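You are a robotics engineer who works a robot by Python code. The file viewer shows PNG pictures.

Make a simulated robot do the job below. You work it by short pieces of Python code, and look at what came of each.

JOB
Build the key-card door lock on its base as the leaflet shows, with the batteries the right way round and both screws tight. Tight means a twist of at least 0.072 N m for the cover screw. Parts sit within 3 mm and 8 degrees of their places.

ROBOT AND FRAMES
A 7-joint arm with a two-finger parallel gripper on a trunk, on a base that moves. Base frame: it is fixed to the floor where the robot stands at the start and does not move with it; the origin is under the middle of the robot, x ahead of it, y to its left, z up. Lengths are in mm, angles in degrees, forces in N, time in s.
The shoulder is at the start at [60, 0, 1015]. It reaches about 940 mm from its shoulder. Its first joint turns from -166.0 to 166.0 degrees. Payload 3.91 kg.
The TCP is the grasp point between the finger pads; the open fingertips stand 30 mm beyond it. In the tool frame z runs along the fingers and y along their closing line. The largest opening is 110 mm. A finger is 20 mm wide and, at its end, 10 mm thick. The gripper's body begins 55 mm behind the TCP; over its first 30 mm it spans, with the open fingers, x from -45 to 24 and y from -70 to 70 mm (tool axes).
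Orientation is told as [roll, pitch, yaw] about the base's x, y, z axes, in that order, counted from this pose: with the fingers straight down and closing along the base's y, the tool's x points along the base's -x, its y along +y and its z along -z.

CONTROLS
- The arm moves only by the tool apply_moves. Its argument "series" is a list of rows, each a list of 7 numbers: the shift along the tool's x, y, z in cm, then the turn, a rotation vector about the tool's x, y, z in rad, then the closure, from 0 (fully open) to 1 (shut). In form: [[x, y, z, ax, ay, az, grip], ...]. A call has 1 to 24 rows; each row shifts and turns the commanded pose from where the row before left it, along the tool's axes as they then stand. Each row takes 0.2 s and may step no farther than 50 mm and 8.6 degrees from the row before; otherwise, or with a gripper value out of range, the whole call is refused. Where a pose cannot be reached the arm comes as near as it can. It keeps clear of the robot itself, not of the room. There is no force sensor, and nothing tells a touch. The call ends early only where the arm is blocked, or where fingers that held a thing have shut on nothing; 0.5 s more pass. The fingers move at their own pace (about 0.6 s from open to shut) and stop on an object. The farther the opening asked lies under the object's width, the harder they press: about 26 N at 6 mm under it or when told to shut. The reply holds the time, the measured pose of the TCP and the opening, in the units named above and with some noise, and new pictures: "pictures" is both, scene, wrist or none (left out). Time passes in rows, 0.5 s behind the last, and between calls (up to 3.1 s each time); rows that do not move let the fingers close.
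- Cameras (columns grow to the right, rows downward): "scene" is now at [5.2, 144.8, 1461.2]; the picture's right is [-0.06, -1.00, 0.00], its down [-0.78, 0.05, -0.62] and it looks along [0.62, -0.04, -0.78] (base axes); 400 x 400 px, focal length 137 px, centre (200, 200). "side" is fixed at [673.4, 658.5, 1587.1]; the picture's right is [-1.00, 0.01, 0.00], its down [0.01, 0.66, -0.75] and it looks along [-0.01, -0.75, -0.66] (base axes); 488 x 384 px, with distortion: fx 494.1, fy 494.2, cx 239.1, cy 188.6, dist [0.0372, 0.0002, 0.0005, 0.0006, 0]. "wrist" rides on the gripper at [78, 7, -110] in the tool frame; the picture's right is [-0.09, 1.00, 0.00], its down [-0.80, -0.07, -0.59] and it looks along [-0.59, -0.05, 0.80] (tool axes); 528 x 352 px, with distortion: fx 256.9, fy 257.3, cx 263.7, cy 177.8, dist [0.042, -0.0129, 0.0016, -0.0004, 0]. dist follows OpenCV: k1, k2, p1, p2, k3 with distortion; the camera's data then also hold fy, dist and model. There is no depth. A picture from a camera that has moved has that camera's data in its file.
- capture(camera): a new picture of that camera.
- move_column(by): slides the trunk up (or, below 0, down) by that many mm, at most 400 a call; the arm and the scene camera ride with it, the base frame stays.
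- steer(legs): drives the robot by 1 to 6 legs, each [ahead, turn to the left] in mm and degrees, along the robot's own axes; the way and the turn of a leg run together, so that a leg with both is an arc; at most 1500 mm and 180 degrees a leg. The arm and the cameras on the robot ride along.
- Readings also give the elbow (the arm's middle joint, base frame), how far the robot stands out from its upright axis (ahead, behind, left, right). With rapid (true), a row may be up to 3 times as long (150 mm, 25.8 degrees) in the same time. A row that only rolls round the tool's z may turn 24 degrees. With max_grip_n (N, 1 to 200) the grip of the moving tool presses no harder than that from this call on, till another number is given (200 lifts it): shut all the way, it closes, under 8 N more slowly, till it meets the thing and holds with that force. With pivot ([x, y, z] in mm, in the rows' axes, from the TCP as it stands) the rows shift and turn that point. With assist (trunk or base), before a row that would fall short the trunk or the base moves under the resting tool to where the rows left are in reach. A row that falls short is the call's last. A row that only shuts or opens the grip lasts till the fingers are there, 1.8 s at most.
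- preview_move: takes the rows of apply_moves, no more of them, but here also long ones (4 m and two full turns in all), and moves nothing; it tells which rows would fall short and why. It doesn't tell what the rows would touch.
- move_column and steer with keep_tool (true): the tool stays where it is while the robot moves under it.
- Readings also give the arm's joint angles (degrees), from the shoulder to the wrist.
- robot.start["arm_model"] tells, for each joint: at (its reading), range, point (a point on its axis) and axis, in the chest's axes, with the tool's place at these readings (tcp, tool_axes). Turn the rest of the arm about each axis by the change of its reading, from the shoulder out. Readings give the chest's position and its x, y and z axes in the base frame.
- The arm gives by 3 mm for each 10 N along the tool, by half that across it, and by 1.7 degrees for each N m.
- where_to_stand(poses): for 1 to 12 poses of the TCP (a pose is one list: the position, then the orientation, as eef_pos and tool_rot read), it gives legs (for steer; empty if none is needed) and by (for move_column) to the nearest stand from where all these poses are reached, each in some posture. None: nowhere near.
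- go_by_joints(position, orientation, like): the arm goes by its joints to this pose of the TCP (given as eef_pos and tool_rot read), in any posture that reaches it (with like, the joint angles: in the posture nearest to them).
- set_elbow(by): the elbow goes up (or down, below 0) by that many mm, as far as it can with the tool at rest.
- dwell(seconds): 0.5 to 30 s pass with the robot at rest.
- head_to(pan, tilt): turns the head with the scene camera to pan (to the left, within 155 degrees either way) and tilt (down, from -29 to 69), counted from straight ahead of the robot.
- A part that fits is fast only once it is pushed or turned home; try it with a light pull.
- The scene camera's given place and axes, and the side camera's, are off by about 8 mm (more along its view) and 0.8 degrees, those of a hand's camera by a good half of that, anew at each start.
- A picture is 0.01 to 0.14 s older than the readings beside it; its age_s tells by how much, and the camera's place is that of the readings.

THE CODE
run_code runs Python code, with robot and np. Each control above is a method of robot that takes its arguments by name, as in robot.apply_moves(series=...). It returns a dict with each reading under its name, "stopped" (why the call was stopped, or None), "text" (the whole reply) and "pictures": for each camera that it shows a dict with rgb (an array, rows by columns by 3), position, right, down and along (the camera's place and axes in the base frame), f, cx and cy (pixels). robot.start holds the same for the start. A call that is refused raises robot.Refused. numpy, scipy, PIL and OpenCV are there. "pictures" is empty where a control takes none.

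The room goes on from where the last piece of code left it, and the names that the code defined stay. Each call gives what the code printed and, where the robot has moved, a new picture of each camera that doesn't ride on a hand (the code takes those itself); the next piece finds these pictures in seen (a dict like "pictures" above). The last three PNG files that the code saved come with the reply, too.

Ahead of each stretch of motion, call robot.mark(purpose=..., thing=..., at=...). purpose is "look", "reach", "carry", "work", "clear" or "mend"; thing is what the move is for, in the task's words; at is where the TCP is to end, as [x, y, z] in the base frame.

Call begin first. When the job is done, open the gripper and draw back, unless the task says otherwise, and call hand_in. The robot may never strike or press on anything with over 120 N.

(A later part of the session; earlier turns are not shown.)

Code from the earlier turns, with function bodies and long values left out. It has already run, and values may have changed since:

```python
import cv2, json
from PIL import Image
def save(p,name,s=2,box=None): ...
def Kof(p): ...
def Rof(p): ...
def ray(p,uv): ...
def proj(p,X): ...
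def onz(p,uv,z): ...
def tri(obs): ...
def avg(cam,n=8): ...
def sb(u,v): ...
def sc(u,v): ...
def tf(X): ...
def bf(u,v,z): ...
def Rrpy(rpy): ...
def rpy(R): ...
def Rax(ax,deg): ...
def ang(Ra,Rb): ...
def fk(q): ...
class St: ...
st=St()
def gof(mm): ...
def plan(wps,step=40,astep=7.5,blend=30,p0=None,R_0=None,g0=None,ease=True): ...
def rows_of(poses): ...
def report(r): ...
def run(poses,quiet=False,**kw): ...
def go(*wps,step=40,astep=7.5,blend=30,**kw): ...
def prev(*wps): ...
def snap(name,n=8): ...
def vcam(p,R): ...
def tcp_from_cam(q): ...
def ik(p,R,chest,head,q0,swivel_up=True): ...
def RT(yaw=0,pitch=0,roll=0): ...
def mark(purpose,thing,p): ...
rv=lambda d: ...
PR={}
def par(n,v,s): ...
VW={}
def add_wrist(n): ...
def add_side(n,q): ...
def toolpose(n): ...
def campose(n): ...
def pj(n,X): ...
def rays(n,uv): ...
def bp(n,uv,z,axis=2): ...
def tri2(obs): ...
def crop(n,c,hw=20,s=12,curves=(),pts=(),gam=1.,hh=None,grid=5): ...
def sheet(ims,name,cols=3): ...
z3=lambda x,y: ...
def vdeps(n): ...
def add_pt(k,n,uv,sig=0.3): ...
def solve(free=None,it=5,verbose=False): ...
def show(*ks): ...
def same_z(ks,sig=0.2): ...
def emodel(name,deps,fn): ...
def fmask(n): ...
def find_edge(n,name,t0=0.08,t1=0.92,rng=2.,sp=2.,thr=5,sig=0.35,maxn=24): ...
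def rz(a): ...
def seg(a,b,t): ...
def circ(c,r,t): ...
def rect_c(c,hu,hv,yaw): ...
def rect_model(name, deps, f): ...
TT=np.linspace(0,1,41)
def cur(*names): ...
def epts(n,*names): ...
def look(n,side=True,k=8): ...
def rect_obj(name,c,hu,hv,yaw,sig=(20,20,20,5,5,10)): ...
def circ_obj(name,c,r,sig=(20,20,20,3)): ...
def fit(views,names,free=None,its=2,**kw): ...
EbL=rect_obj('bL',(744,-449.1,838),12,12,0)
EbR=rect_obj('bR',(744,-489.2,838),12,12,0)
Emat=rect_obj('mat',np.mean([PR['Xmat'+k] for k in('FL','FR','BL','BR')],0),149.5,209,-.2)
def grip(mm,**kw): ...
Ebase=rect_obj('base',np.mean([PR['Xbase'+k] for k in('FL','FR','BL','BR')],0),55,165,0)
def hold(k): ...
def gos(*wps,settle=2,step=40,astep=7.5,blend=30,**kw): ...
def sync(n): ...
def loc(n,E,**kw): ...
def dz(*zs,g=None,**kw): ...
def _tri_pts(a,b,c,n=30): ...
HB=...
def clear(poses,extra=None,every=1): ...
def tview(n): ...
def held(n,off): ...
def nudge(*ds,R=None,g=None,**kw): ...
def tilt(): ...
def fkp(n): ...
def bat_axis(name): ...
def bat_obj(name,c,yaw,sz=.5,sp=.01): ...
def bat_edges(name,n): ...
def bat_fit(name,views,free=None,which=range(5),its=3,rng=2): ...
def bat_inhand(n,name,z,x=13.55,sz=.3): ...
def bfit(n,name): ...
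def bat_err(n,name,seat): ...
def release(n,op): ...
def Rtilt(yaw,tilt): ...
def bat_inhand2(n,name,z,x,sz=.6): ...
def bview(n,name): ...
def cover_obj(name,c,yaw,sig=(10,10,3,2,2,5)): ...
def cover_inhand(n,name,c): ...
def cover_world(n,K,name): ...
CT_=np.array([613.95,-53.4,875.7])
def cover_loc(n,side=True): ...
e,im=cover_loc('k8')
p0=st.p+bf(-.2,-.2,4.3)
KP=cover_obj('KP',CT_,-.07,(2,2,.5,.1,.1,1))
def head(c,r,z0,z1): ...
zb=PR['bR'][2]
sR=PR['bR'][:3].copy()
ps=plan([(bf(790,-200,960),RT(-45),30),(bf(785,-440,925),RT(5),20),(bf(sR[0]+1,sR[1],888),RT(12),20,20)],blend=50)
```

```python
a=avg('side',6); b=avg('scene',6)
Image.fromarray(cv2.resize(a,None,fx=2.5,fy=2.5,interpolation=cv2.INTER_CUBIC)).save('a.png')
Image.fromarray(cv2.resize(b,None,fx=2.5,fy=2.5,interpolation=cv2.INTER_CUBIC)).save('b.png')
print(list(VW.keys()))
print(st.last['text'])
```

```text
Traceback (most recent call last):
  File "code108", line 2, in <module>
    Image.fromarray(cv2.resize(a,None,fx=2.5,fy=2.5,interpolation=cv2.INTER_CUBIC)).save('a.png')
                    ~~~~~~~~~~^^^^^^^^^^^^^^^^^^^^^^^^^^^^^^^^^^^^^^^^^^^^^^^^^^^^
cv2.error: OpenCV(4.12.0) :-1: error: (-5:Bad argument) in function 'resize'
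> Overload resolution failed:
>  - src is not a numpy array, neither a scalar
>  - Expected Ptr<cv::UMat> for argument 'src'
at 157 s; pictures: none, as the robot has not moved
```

```python
Image.fromarray(cv2.resize(a['rgb'],None,fx=2.5,fy=2.5,interpolation=cv2.INTER_CUBIC)).save('a.png')
Image.fromarray(cv2.resize(b['rgb'],None,fx=2.5,fy=2.5,interpolation=cv2.INTER_CUBIC)).save('b.png')
print(list(VW.keys()))
print(st.last['text'])
```

```text
['leaf1', 'leaf2', 'trav', 'trav2', 'trav3', 'sp1', 'S0', 'T', 'sp2', 'Ssp2', 'sp3', 'Ssp3', 'sp4', 'Ssp4', 'sp5', 'Ssp5', 'sp6', 'Ssp6', 'sp7', 'Ssp7', 'sp8', 'Ssp8', 'sp9', 'Ssp9', 'sp10', 'Ssp10', 'd1', 'Sd1', 'd2', 'Sd2', 'd3', 'Sd3', 'd4', 'Sd4', 'd5', 'Sd5', 'Td5', 'd6', 'Sd6', 'Td6', 'd7', 'Sd7', 'Td7', 'd8', 'Sd8', 'd9', 'Sd9', 'd10', 'd11', 'd12', 'd13', 'd14', 'Sd14', 'g1', 'Sg1', 'g2', 'Sg2', 'Tg2', 'g3', 'Sg3', 'Tg3', 'g4', 'g5', 'g6', 'g7', 'g8', 'g9', 'g10', 'Sg10', 'g11', 'g12', 'b1', 'Sb1', 'b2', 'Sb2', 'Tb2', 'b3', 'Sb3', 'Tb3', 'b4', 'b5', 'Tb4', 'Tb5', 'b6', 'Tb6', 'b7', 'b8', 'Tb7', 'Tb8', 'a1', 'Sa1', 'a2', 'Ta2', 'a3', 'Sa3', 'Ta3', 'a4', 'a5', 'Ta4', 'Ta5', 'a6', 'a7', 'a7b', 'a8', 'a9', 'Ta8', 'Ta9', 'a10', 'a11', 'Ta10', 'Ta11', 'C0', 'a12', 'Sa12', 'c1', 'Sc1', 'c2', 'Sc2', 'c3', 'Tc3', 'c4', 'Sc4', 'Tc4', 'c5', 'c6', 'Tc5', 'Tc6', 'c7', 'Tc7', 'c8', 'e1', 'Se1', 'e2', 'Se2', 'e3', 'Te3', 'e4', 'Se4', 'Te4', 'e5', 'e6', 'Te6', 'e7', 'Te7', 'e8', 'e9', 'Se9', 'k1', 'Sk1', 'k2', 'Tk2', 'k3', 'Sk3', 'Tk3', 'k4', 'Sk4', 'Tk4', 'k5', 'Sk5', 'Tk5', 'k6', 'Sk6', 'Tk6', 'k7', 'Sk7', 'Tk7', 'k8', 'Sk8', 'Tk8', 'k9', 'Sk9']
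time_s: 157.5
eef_pos: [642.3, -14.9, 963.4]
tool_rot: [0.1, 0.4, -70.1]
opening: 74.9
joint angles: [-48.7, 34.5, -21.1, 120.9, 26.0, 28.7, 88.3]
elbow: [460.1, -97.2, 1458.8]
joints allow a turn about the tool's z of: [120.0, -340.0]
trunk travel left (down, up): [-610.0, 0.0]
robot x, y, heading: [265.2, -307.1, 10.2]
stands out: [484.0, 259.0, 323.0, 258.0]
chest position: [263.4, -309.7, 1164.9]
chest axes: [[0.9841, 0.1778, -0.0001], [-0.1778, 0.9841, 0.0], [0.0001, 0.0, 1.0]]
head pan, tilt: [-3.6, 51.6]
at 157 s; pictures: a.png, b.png
```

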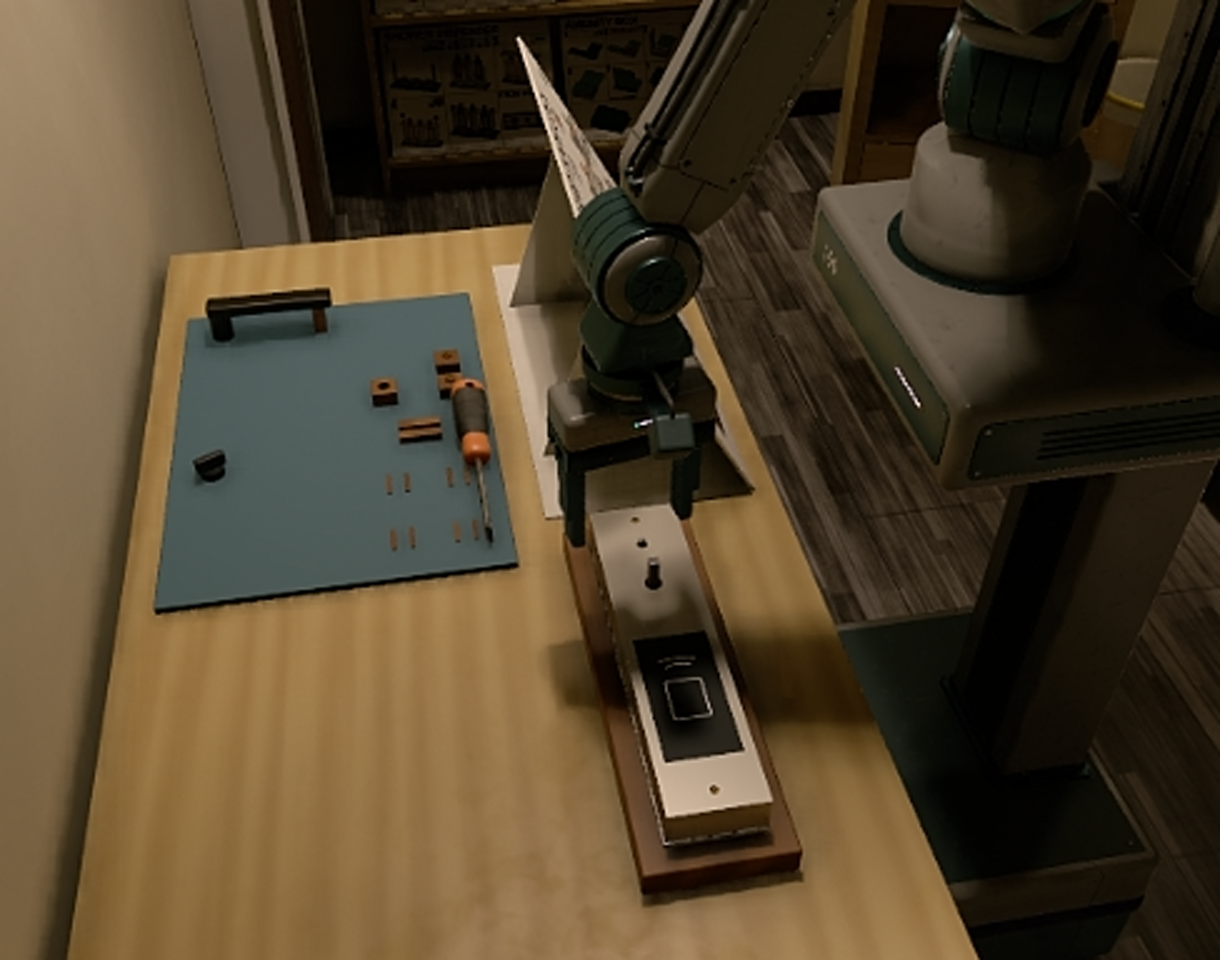

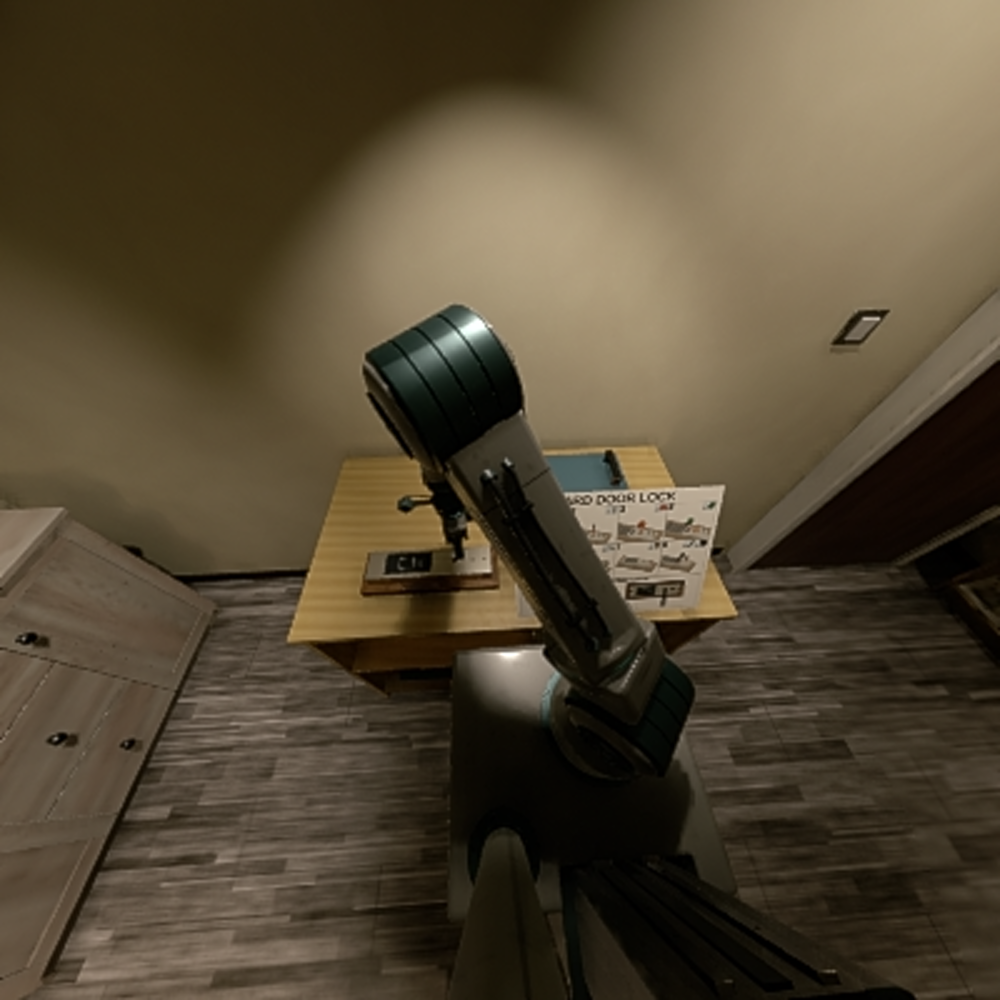

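```python
mark('reach','right cover screw',bf(742.85,-489,872))
run(ps+[ps[-1]])
print(EbR,EbL,Emat)
p=loc('r1',EbR+EbL)
cR=(742.85,-489.0)
Image.fromarray(cv2.resize(VW['r1']['img'],None,fx=2,fy=2,interpolation=cv2.INTER_CUBIC)).save('b.png')
sheet([crop('r1',(*cR,842),30,12,gam=.7),crop('r1',(*cR,842),30,12,curves=cur(*EbR)+head(cR,4.4,840.25,843.7),gam=.7)],'a.png',2)
```

```text
t 161.3 uvz [ 745.8  -489.65  888.4 ] err [ 1.95 -0.65  0.4 ] rot [0.4, -0.1, 21.8] aerr 0.46 open 20.8 q [19.2, 48.3, 3.3, 105.2, -4.6, 26.8, -24.5] elb [ 559. -446. 1386.] chest [ 205.6  -350.83 1165.  ]  
['bR0', 'bR1', 'bR2', 'bR3'] ['bL0', 'bL1', 'bL2', 'bL3'] ['mat0', 'mat1', 'mat2', 'mat3']
r1 pose [ 746.16 -489.49  888.  ] cmd [ 743.85 -488.99  888.  ] diff [ 2.31 -0.5   0.  ] rpy [ 0.38 -0.1  11.81] op 20.8
  vis [ 746.38 -489.7   887.67] vs cmd [ 2.53 -0.71 -0.33] rpy [ 0.41 -0.09 11.79] +- [0.12 0.09 0.23]
at 161 s; pictures: scene, side, b.png, a.png
```

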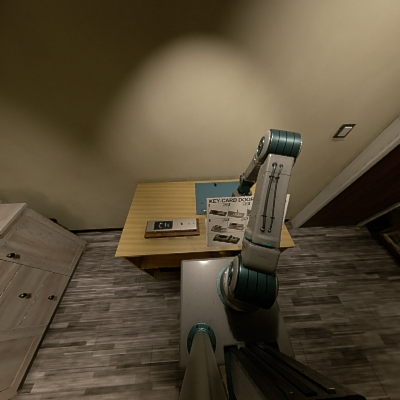

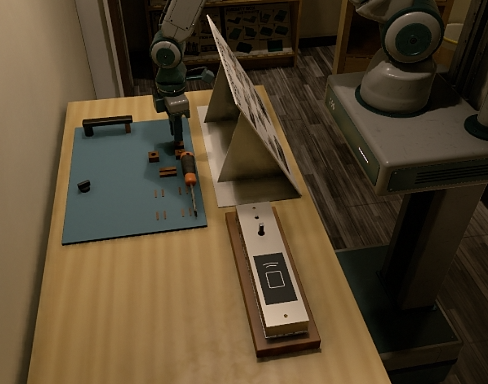

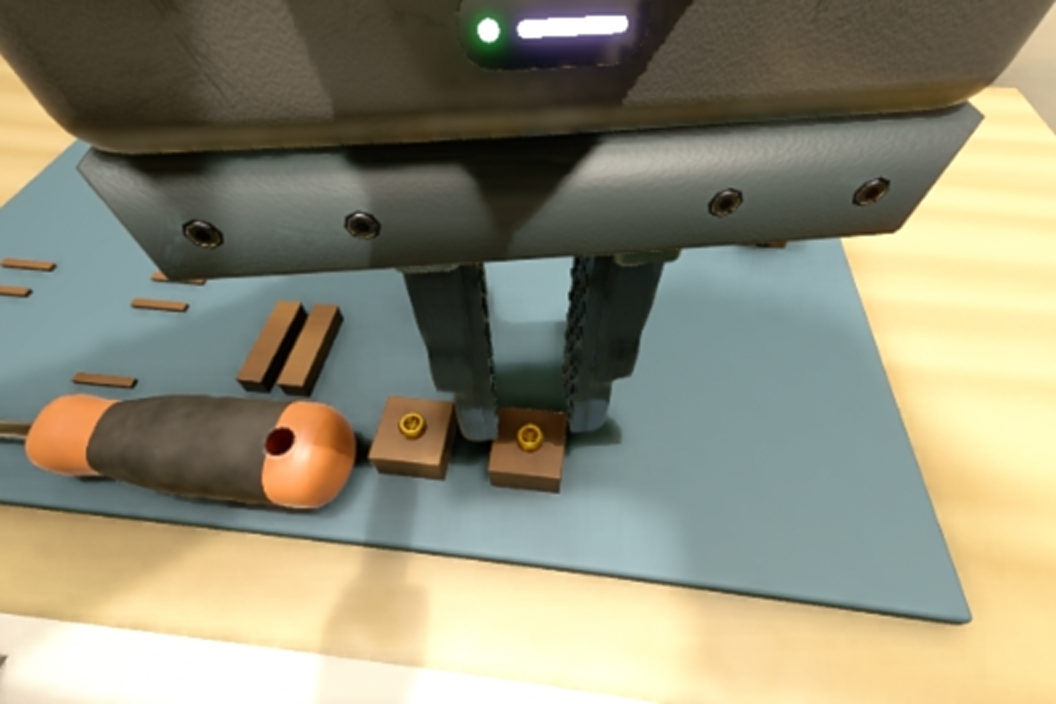

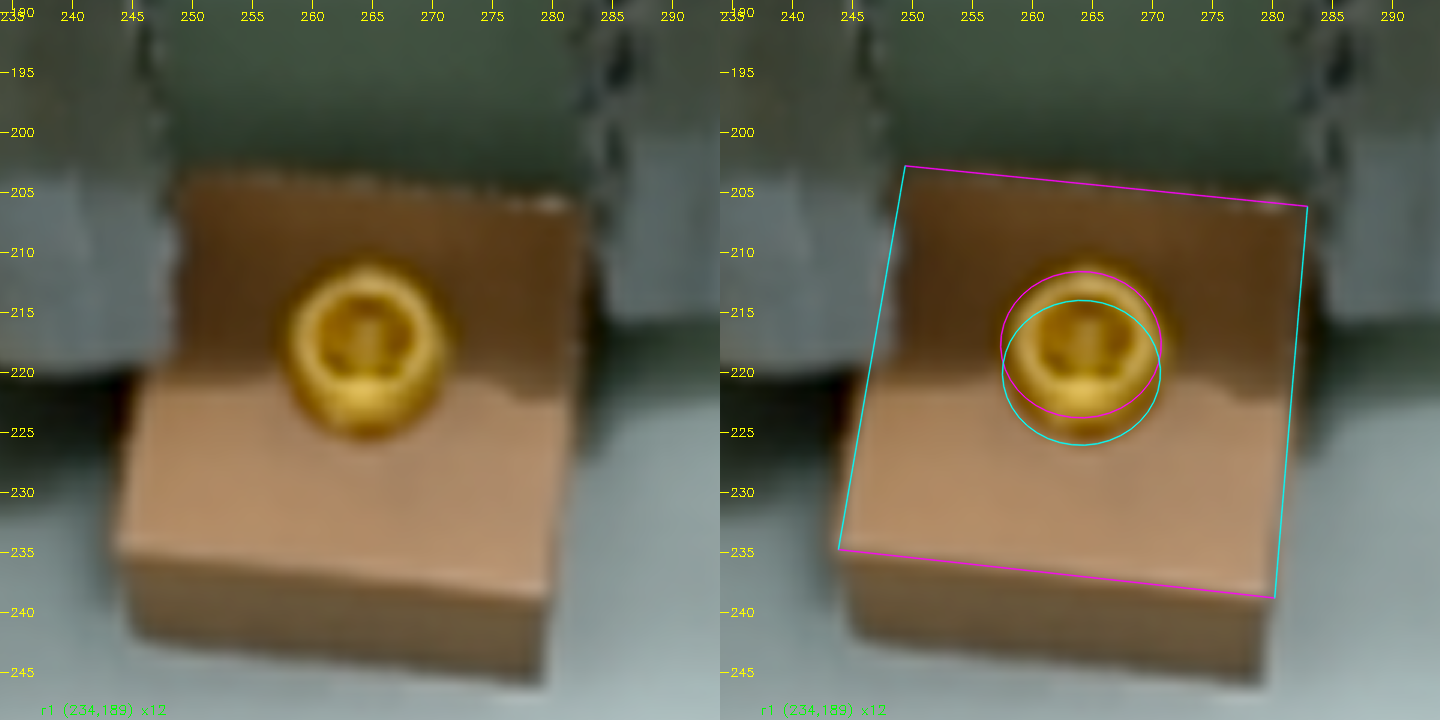

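```python
d=np.array([742.85,-489.15,872.3])-p
nudge((d[0]*.7,d[1]*.7,d[2]*.45),(d[0]*.3,d[1]*.3,d[2]*.4),(0,0,d[2]*.15),(0,0,0),g=15)
p=loc('r2',EbR+EbL)
Image.fromarray(cv2.resize(VW['r2']['img'],None,fx=2,fy=2,interpolation=cv2.INTER_CUBIC)).save('b.png')
sheet([crop('r2',(*cR,842),30,12,gam=.7),crop('r2',(*cR,842),30,12,curves=cur(*EbR)+head(cR,4.4,840.25,843.7),pts=[held('r2',(0,0,-28.5))],gam=.7)],'a.png',2);tilt()
```

```text
t 162.3 uvz [ 740.96 -488.89  873.5 ] err [ 0.64 -0.45  0.87] rot [0.4, -0.1, 21.8] aerr 0.46 open 14.8 q [19.2, 49.9, 3.1, 105.6, -4.7, 24.8, -24.4] elb [ 564. -450. 1383.] chest [ 205.62 -350.73 1165.  ]  
r2 pose [ 741.51 -488.91  872.6 ] cmd [ 740.32 -488.44  872.63] diff [ 1.19 -0.47 -0.03] rpy [ 0.45 -0.11 11.77] op 14.8
  vis [ 742.15 -489.52  872.67] vs cmd [ 1.83 -1.08  0.04] rpy [ 0.42 -0.1  11.82] +- [0.15 0.12 0.27]
  tilt [ 1. -0.]
at 162 s; pictures: scene, side, b.png, a.png
```

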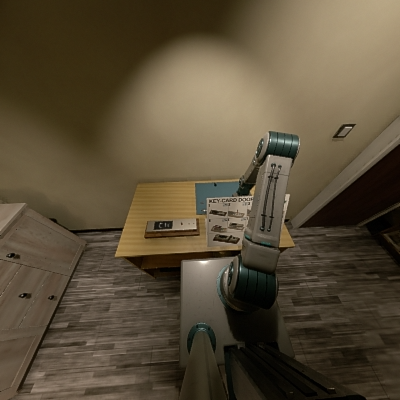

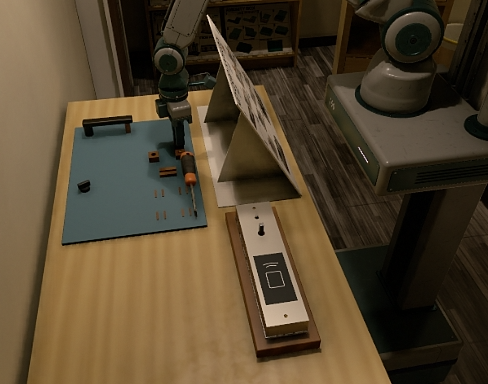

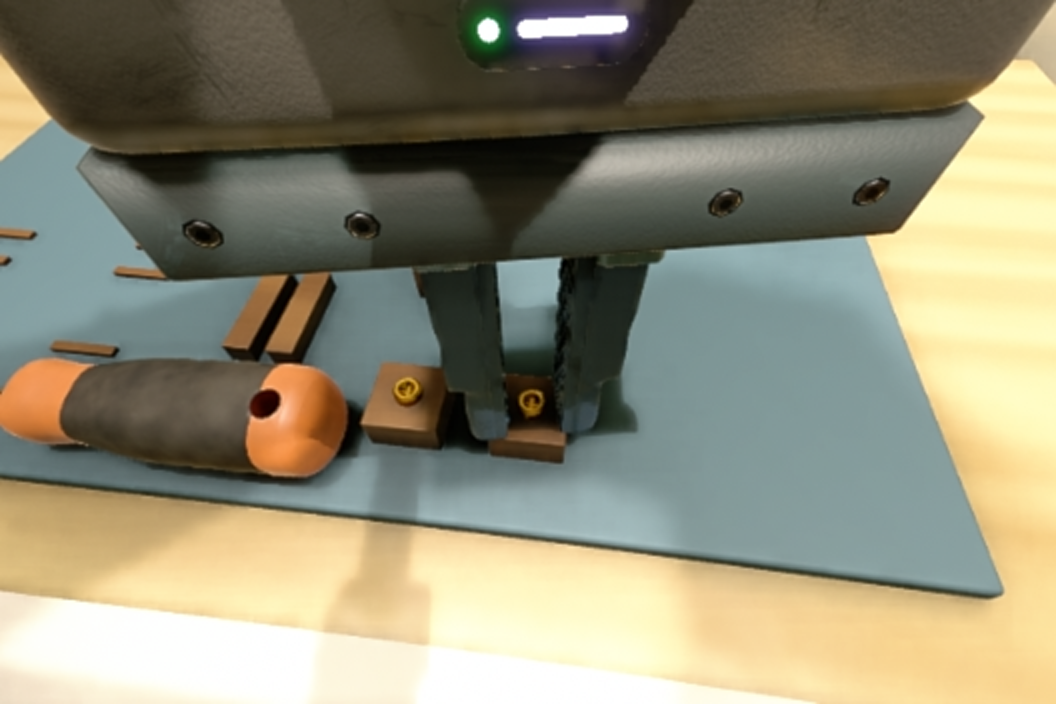

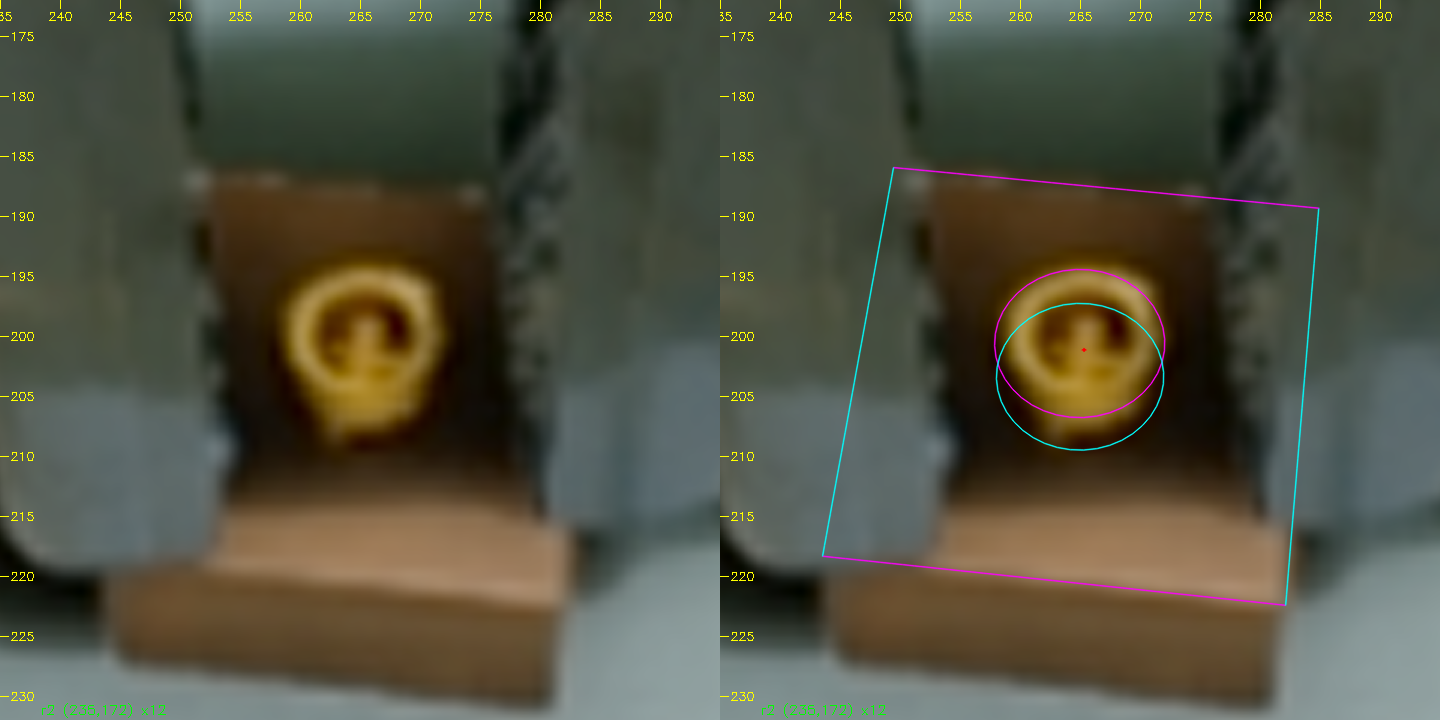

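```python
p1=st.p+bf(.5,0,-.65)
run([(p1,st.R,st.g),(p1,st.R,1.),(p1,st.R,1.)],max_grip_n=200)
p=loc('r3',EbR+EbL);tilt()
Image.fromarray(cv2.resize(VW['r3']['img'],None,fx=2,fy=2,interpolation=cv2.INTER_CUBIC)).save('b.png')
sheet([crop('r3',(*cR,842),30,12,gam=.7),crop('r3',(*cR,842),30,12,curves=cur(*EbR)+head(cR,4.4,840.25,843.7),pts=[held('r3',(0,0,-28.5))],gam=.7)],'a.png',2)
```

```text
t 163.2 uvz [ 740.54 -488.41  873.1 ] err [-0.28  0.03  1.12] rot [0.4, -0.1, 21.8] aerr 0.46 open 7.7 q [19.1, 49.9, 3.1, 105.7, -4.7, 24.7, -24.4] elb [ 564. -450. 1383.] chest [ 205.62 -350.73 1165.  ]  
r3 pose [ 741.09 -488.43  872.2 ] cmd [ 740.82 -488.44  871.98] diff [0.26 0.01 0.22] rpy [ 0.45 -0.1  11.77] op 7.7
  vis [ 741.69 -489.05  872.26] vs cmd [ 0.87 -0.61  0.29] rpy [ 0.42 -0.1  11.82] +- [0.17 0.13 0.32]
  tilt [0. 0.]
at 163 s; pictures: scene, side, b.png, a.png
```

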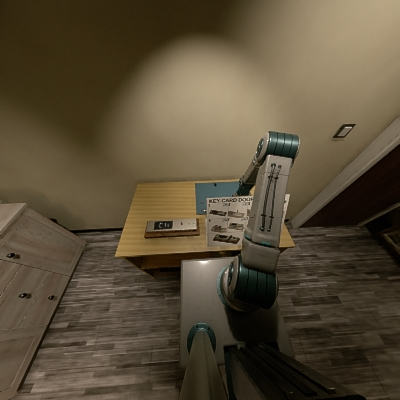

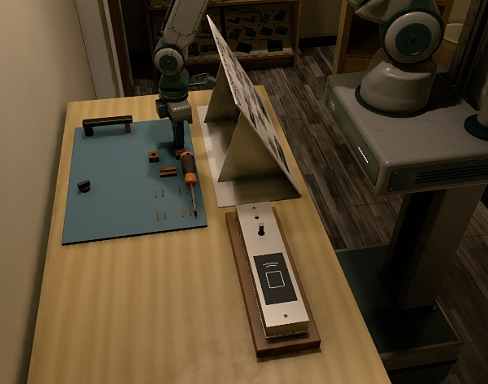

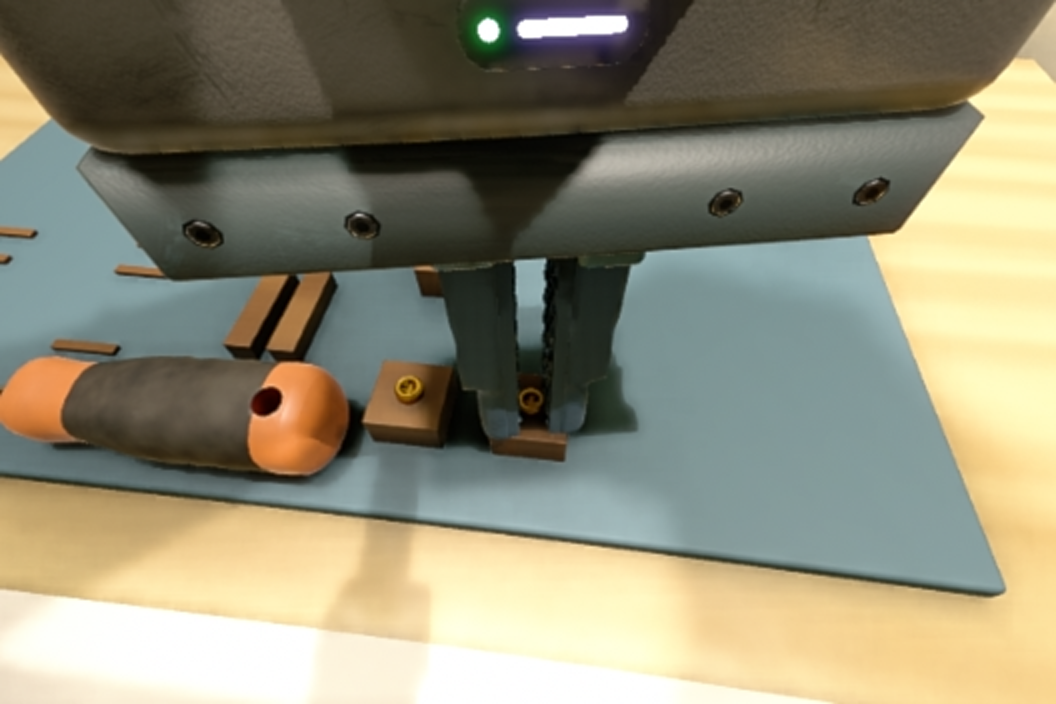

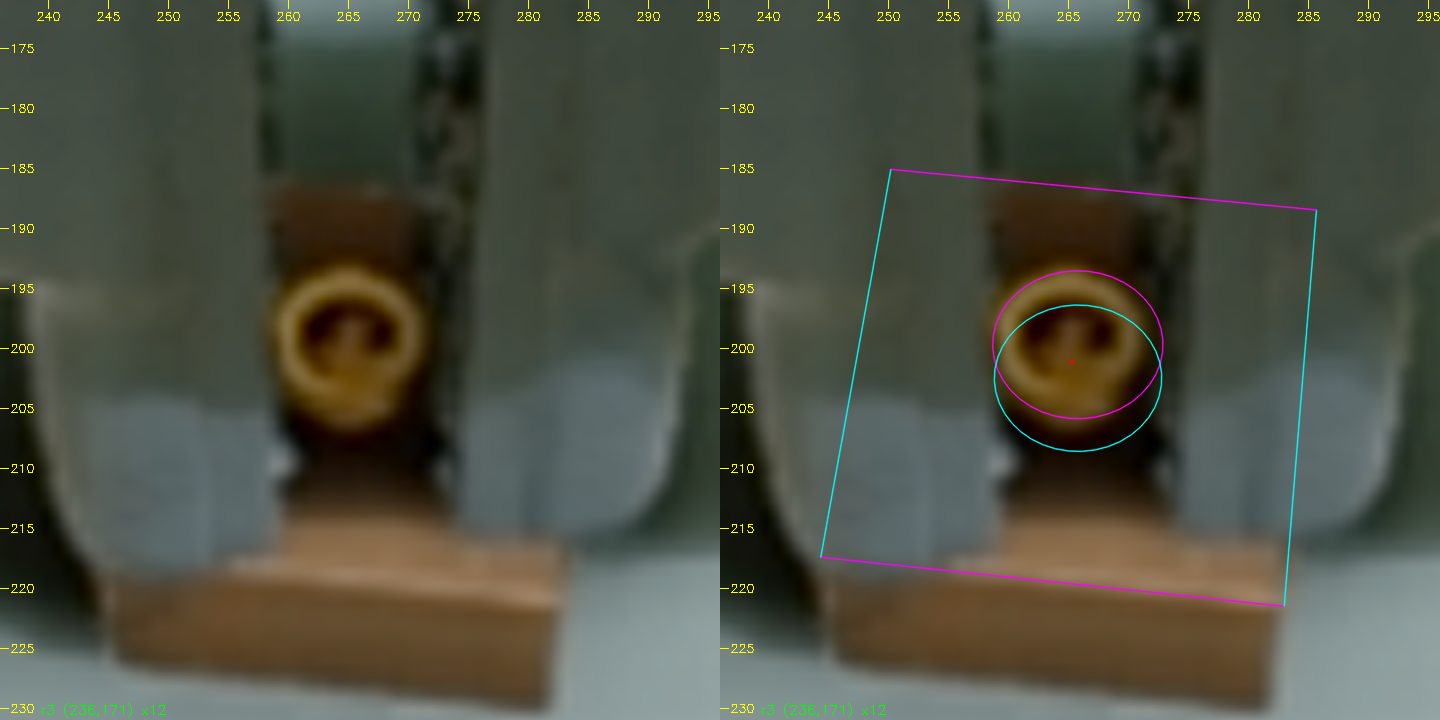

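```python
mark('carry','right cover screw',bf(613.7,-184.4,918))
nudge((0,0,3),(0,0,5),(0,0,7),(2,0,12),(6,4,12))
look('r4');t=tview('r4');tilt()
Image.fromarray(cv2.resize(VW['r4']['img'],None,fx=2,fy=2,interpolation=cv2.INTER_CUBIC)).save('b.png')
sheet([crop(t,(1,0,-32),30,12,gam=.7),crop(t,(1,0,-32),30,12,curves=head((1,0),4.2,-32,-28.6)+[circ((1,0,-44),2,TT)],gam=.7),crop('Sr4',held('r4',(1,0,-32)),30,12,gam=.6)],'a.png',3)
```

```text
t 164.7 uvz [ 749.12 -484.65  910.7 ] err [ 0.3  -0.21 -0.28] rot [0.4, 0.0, 21.8] aerr 0.45 open 7.7 q [18.7, 45.6, 3.5, 105.3, -4.4, 29.3, -24.0] elb [ 551. -442. 1402.] chest [ 205.6  -350.83 1164.9 ]  
r4 pose [ 749.67 -484.68  911.06] cmd [ 748.82 -484.44  910.98] diff [ 0.85 -0.24  0.08] rpy [ 0.39 -0.06 11.76] op 7.7
  tilt [ 1. -0.]
at 165 s; pictures: scene, side, b.png
```

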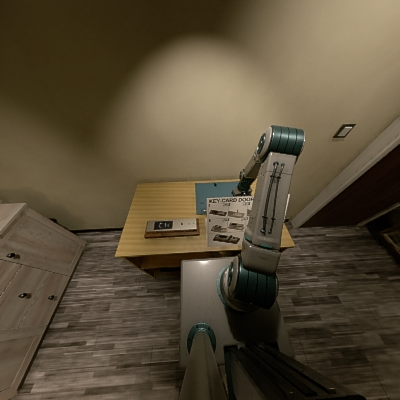

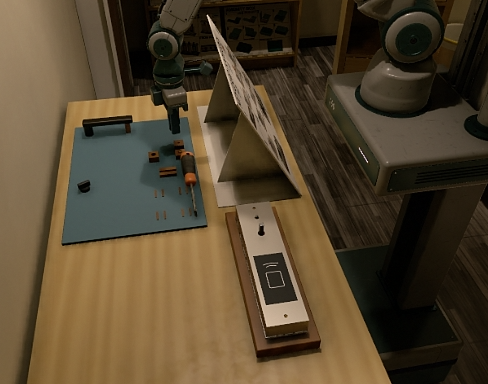

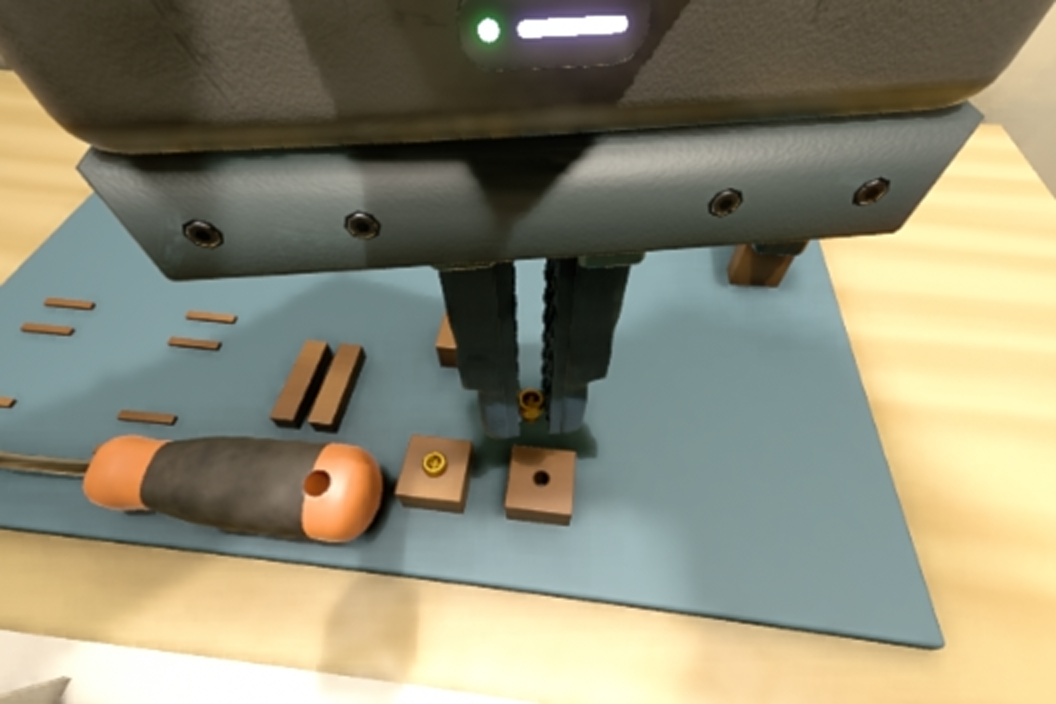

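```python
t3=tview('r3')
sheet([crop(t3,(1,0,-32),20,12,gam=.7),crop(t,(1,0,-32),20,12,gam=.7),crop(t,(1,0,-32),20,12,curves=head((1,0),4.2,-32,-28.6)+[circ((1,0,-42),2.5,TT)],gam=.7),crop('Sr4',held('r4',(1,0,-32)),20,12,gam=.6),crop('r4',(*cR,840.25),20,12,curves=[circ((*cR,840.25),3,TT)])],'a.png',3)
```

```text
at 165 s; pictures: a.png
```

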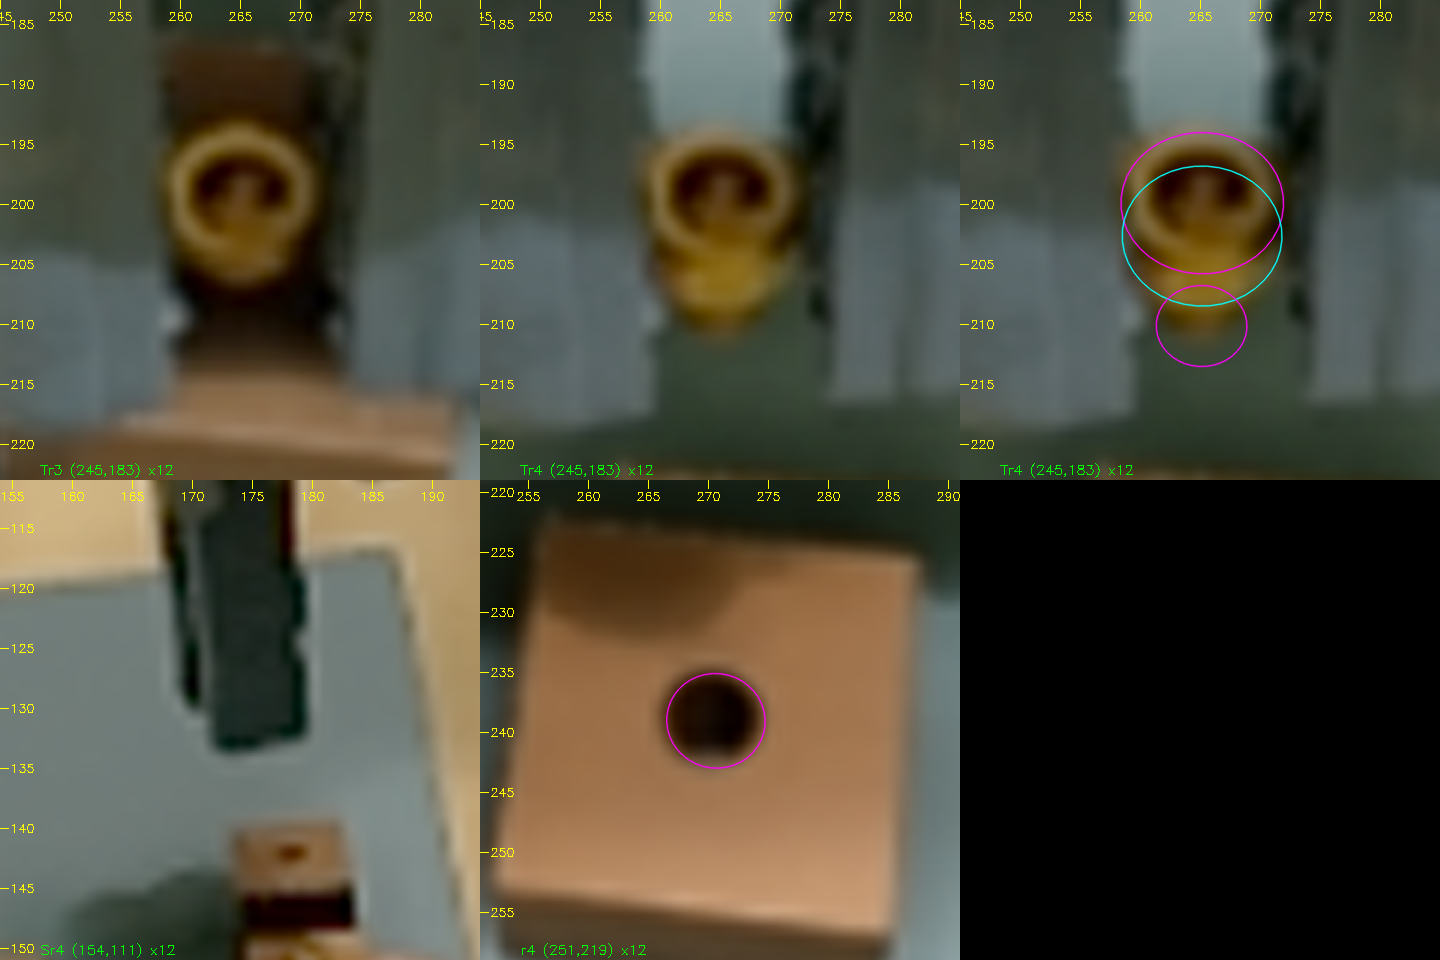

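```python
hR=KP['X']
print(KP.keys(),KP['R'],KP['L']); print(np.mean(cur(*KP['R'])[0][:-1],0),np.mean(cur(*KP['L'])[0][:-1],0))
postR=np.array([613.7,-184.4]);postL=np.array([614.2,77.3])
ps=plan([(bf(782,-430,940),None,None),(bf(780,-175,960),RT(10),None),(bf(640,-172,950),RT(10),None),(bf(612,-183.5,924),RT(10),None,15)],step=40,blend=60)
o=clear(ps);print(o[:,:3].round().T)
print(HB.min(0),HB.max(0))
```

```text
dict_keys(['top', 'pan', 'big', 'knob', 'R', 'L', 'X']) ['KPR'] ['KPL']
[ 613.05 -185.17  875.81] [613.53  76.83 875.53]
min clearance hand/wrist/arm [ 7. 18. 35.] ik err 0.0 q end [-25.  35.  -0. 129.   0.  16.  16.] q7 -26.0 16.0 q6min 16.0 q4min 100.0
[[ 23.  33.  41.  42.  42.  41.  46.  48.  46.  45.  47.  31.  13.   9.   7.   7.]
 [ 66.  82.  90.  90.  89.  89.  89.  93.  91.  77.  53.  35.  27.  24.  20.  18.]
 [ 68.  88.  97.  99. 101. 102. 103. 107. 107.  99.  79.  62.  52.  45.  38.  35.]]
[ -65.  -70. -150.] [102.  70.  30.]
at 165 s; pictures: none, as the robot has not moved
```

```python
run(ps+[ps[-1]])
EK=KP['top']+KP['pan']+KP['big']+KP['knob']+KP['R']+KP['L']
p=loc('r5',Ebase+KP['top']+KP['pan']);t=tview('r5')
Image.fromarray(cv2.resize(VW['r5']['img'],None,fx=2,fy=2,interpolation=cv2.INTER_CUBIC)).save('b.png')
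print(held('r5',(1.4,0,-40)))
sheet([crop(t,(1,0,-36),20,12,gam=.7),crop('r5',held('r5',(1,0,-36)),20,12,curves=cur(*KP['R'])+[circ((*postR,873),2.6,TT)],pts=[held('r5',(1.4,0,-40))],gam=.7),crop('Sr5',held('r5',(1,0,-32)),20,12,gam=.6)],'a.png',3)
```

```text
t 168.4 uvz [ 613.51 -183.22  924.  ] err [1.51 0.28 0.  ] rot [0.0, -0.1, 19.9] aerr 0.14 open 7.7 q [-24.9, 34.8, 0.5, 128.7, -0.9, 16.5, 16.5] elb [ 496. -243. 1458.] chest [ 205.49 -350.31 1165.  ]  
r5 pose [ 613.23 -183.69  924.14] cmd [ 612.  -183.5  924. ] diff [ 1.23 -0.19  0.14] rpy [-0.01 -0.08  9.93] op 7.7
  vis [ 612.9  -184.27  924.58] vs cmd [ 0.9  -0.77  0.58] rpy [ 0.09 -0.04  9.86] +- [0.1  0.08 0.12]
[ 614.29 -183.96  884.58]
at 168 s; pictures: scene, side, b.png, a.png
```

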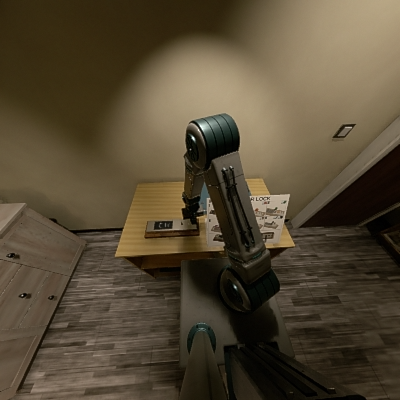

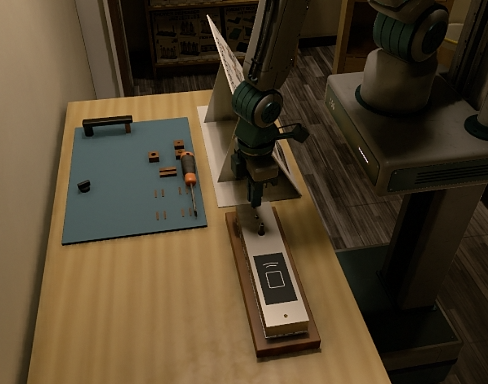

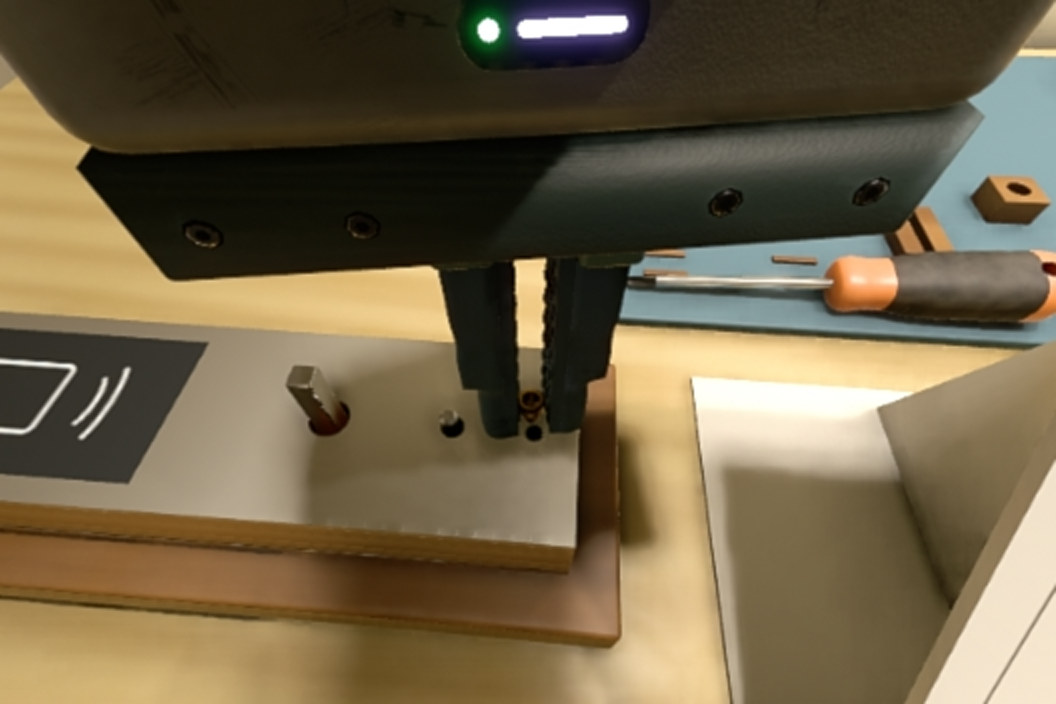

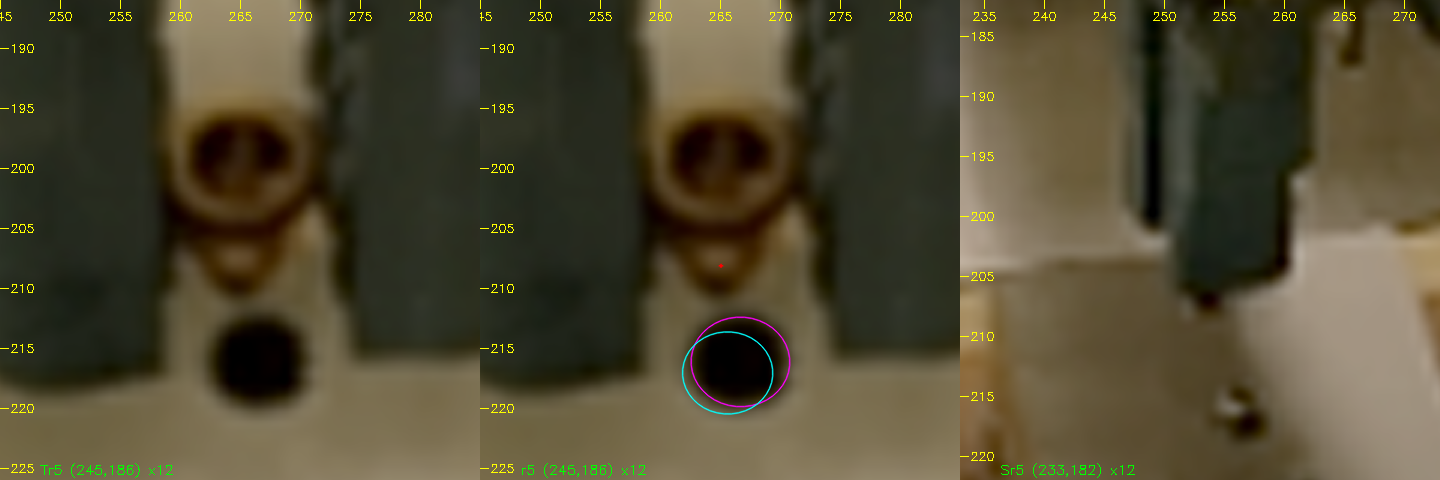

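```python
nudge((-.6,-.7,-4.5),(-.1,-.1,-3),(0,0,-2),(0,0,0))
EC=Ebase+KP['top']+KP['pan']
def chk(n,c=None,side=False):
    p=loc(n,Ebase+KP['top']+KP['pan'],side=side);t=tview(n);tilt();print('  screw axis',held(n,(1.4,0,-32)))
    return p
p=chk('r6',side=True);t='Tr6'
sheet([crop('Tr5',(1,0,-36),20,12,gam=.7),crop('r6',held('r6',(1,0,-36)),20,12,curves=cur(*KP['R']),gam=.7),crop('Sr6',held('r6',(1,0,-32)),20,12,gam=.6)],'a.png',3)
```

```text
t 169.3 uvz [ 611.67 -184.42  915.9 ] err [ 0.37 -0.12  1.4 ] rot [-0.1, 0.1, 20.0] aerr 0.14 open 7.7 q [-25.0, 36.2, 0.4, 128.8, -0.9, 15.1, 16.5] elb [ 498. -242. 1448.] chest [ 205.65 -350.54 1165.  ]  
r6 pose [ 612.03 -184.34  915.45] cmd [ 611.3 -184.3  914.5] diff [ 0.73 -0.04  0.95] rpy [-0.04  0.05  9.98] op 7.7
  vis [ 611.66 -184.41  915.27] vs cmd [ 0.36 -0.11  0.77] rpy [0.06 0.03 9.9 ] +- [0.09 0.08 0.12]
  tilt [1. 3.]
  screw axis [ 613.02 -184.14  883.27]
at 169 s; pictures: scene, side, a.png
```

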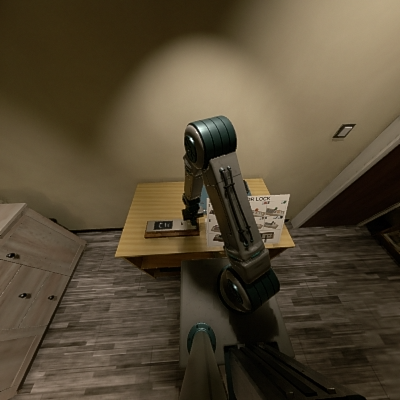

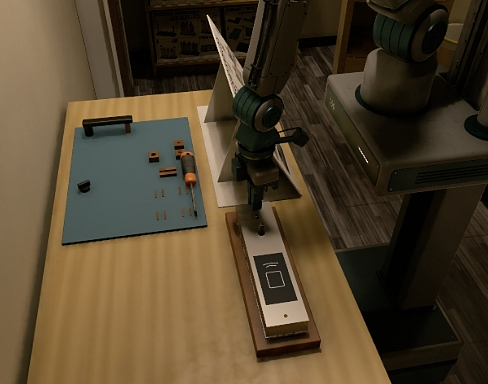

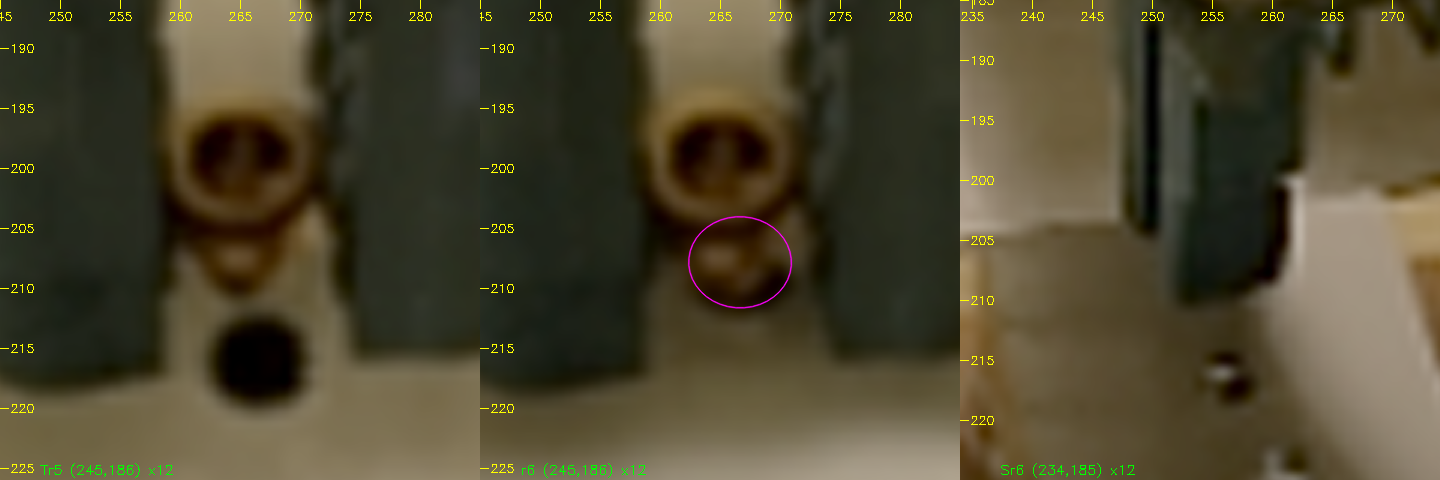

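```python
nudge((.5,-.4,-1.5),(.1,-.1,-1.2),(0,0,-.8),(0,0,0))
p=chk('r7',side=True)
sheet([crop('Tr6',(1,0,-36),20,12,gam=.7),crop('r7',held('r7',(1,0,-36)),20,12,curves=cur(*KP['R']),gam=.7),crop('Sr7',held('r7',(1,0,-32)),20,12,gam=.6)],'a.png',3)
```

```text
t 170.1 uvz [ 612.32 -184.74  913.4 ] err [0.42 0.06 2.4 ] rot [-0.1, 0.1, 20.0] aerr 0.14 open 7.6 q [-24.8, 36.7, 0.5, 128.5, -0.9, 14.9, 16.4] elb [ 500. -239. 1446.] chest [ 205.11 -350.75 1165.  ]  
r7 pose [ 612.44 -184.36  913.2 ] cmd [ 611.9 -184.8  911. ] diff [0.54 0.44 2.2 ] rpy [-0.01  0.12  9.98] op 7.6
  vis [ 611.91 -184.63  913.03] vs cmd [0.01 0.17 2.03] rpy [0.08 0.09 9.92] +- [0.09 0.08 0.12]
  tilt [-4. -0.]
  screw axis [ 613.23 -184.35  881.03]
at 170 s; pictures: scene, side, a.png
```

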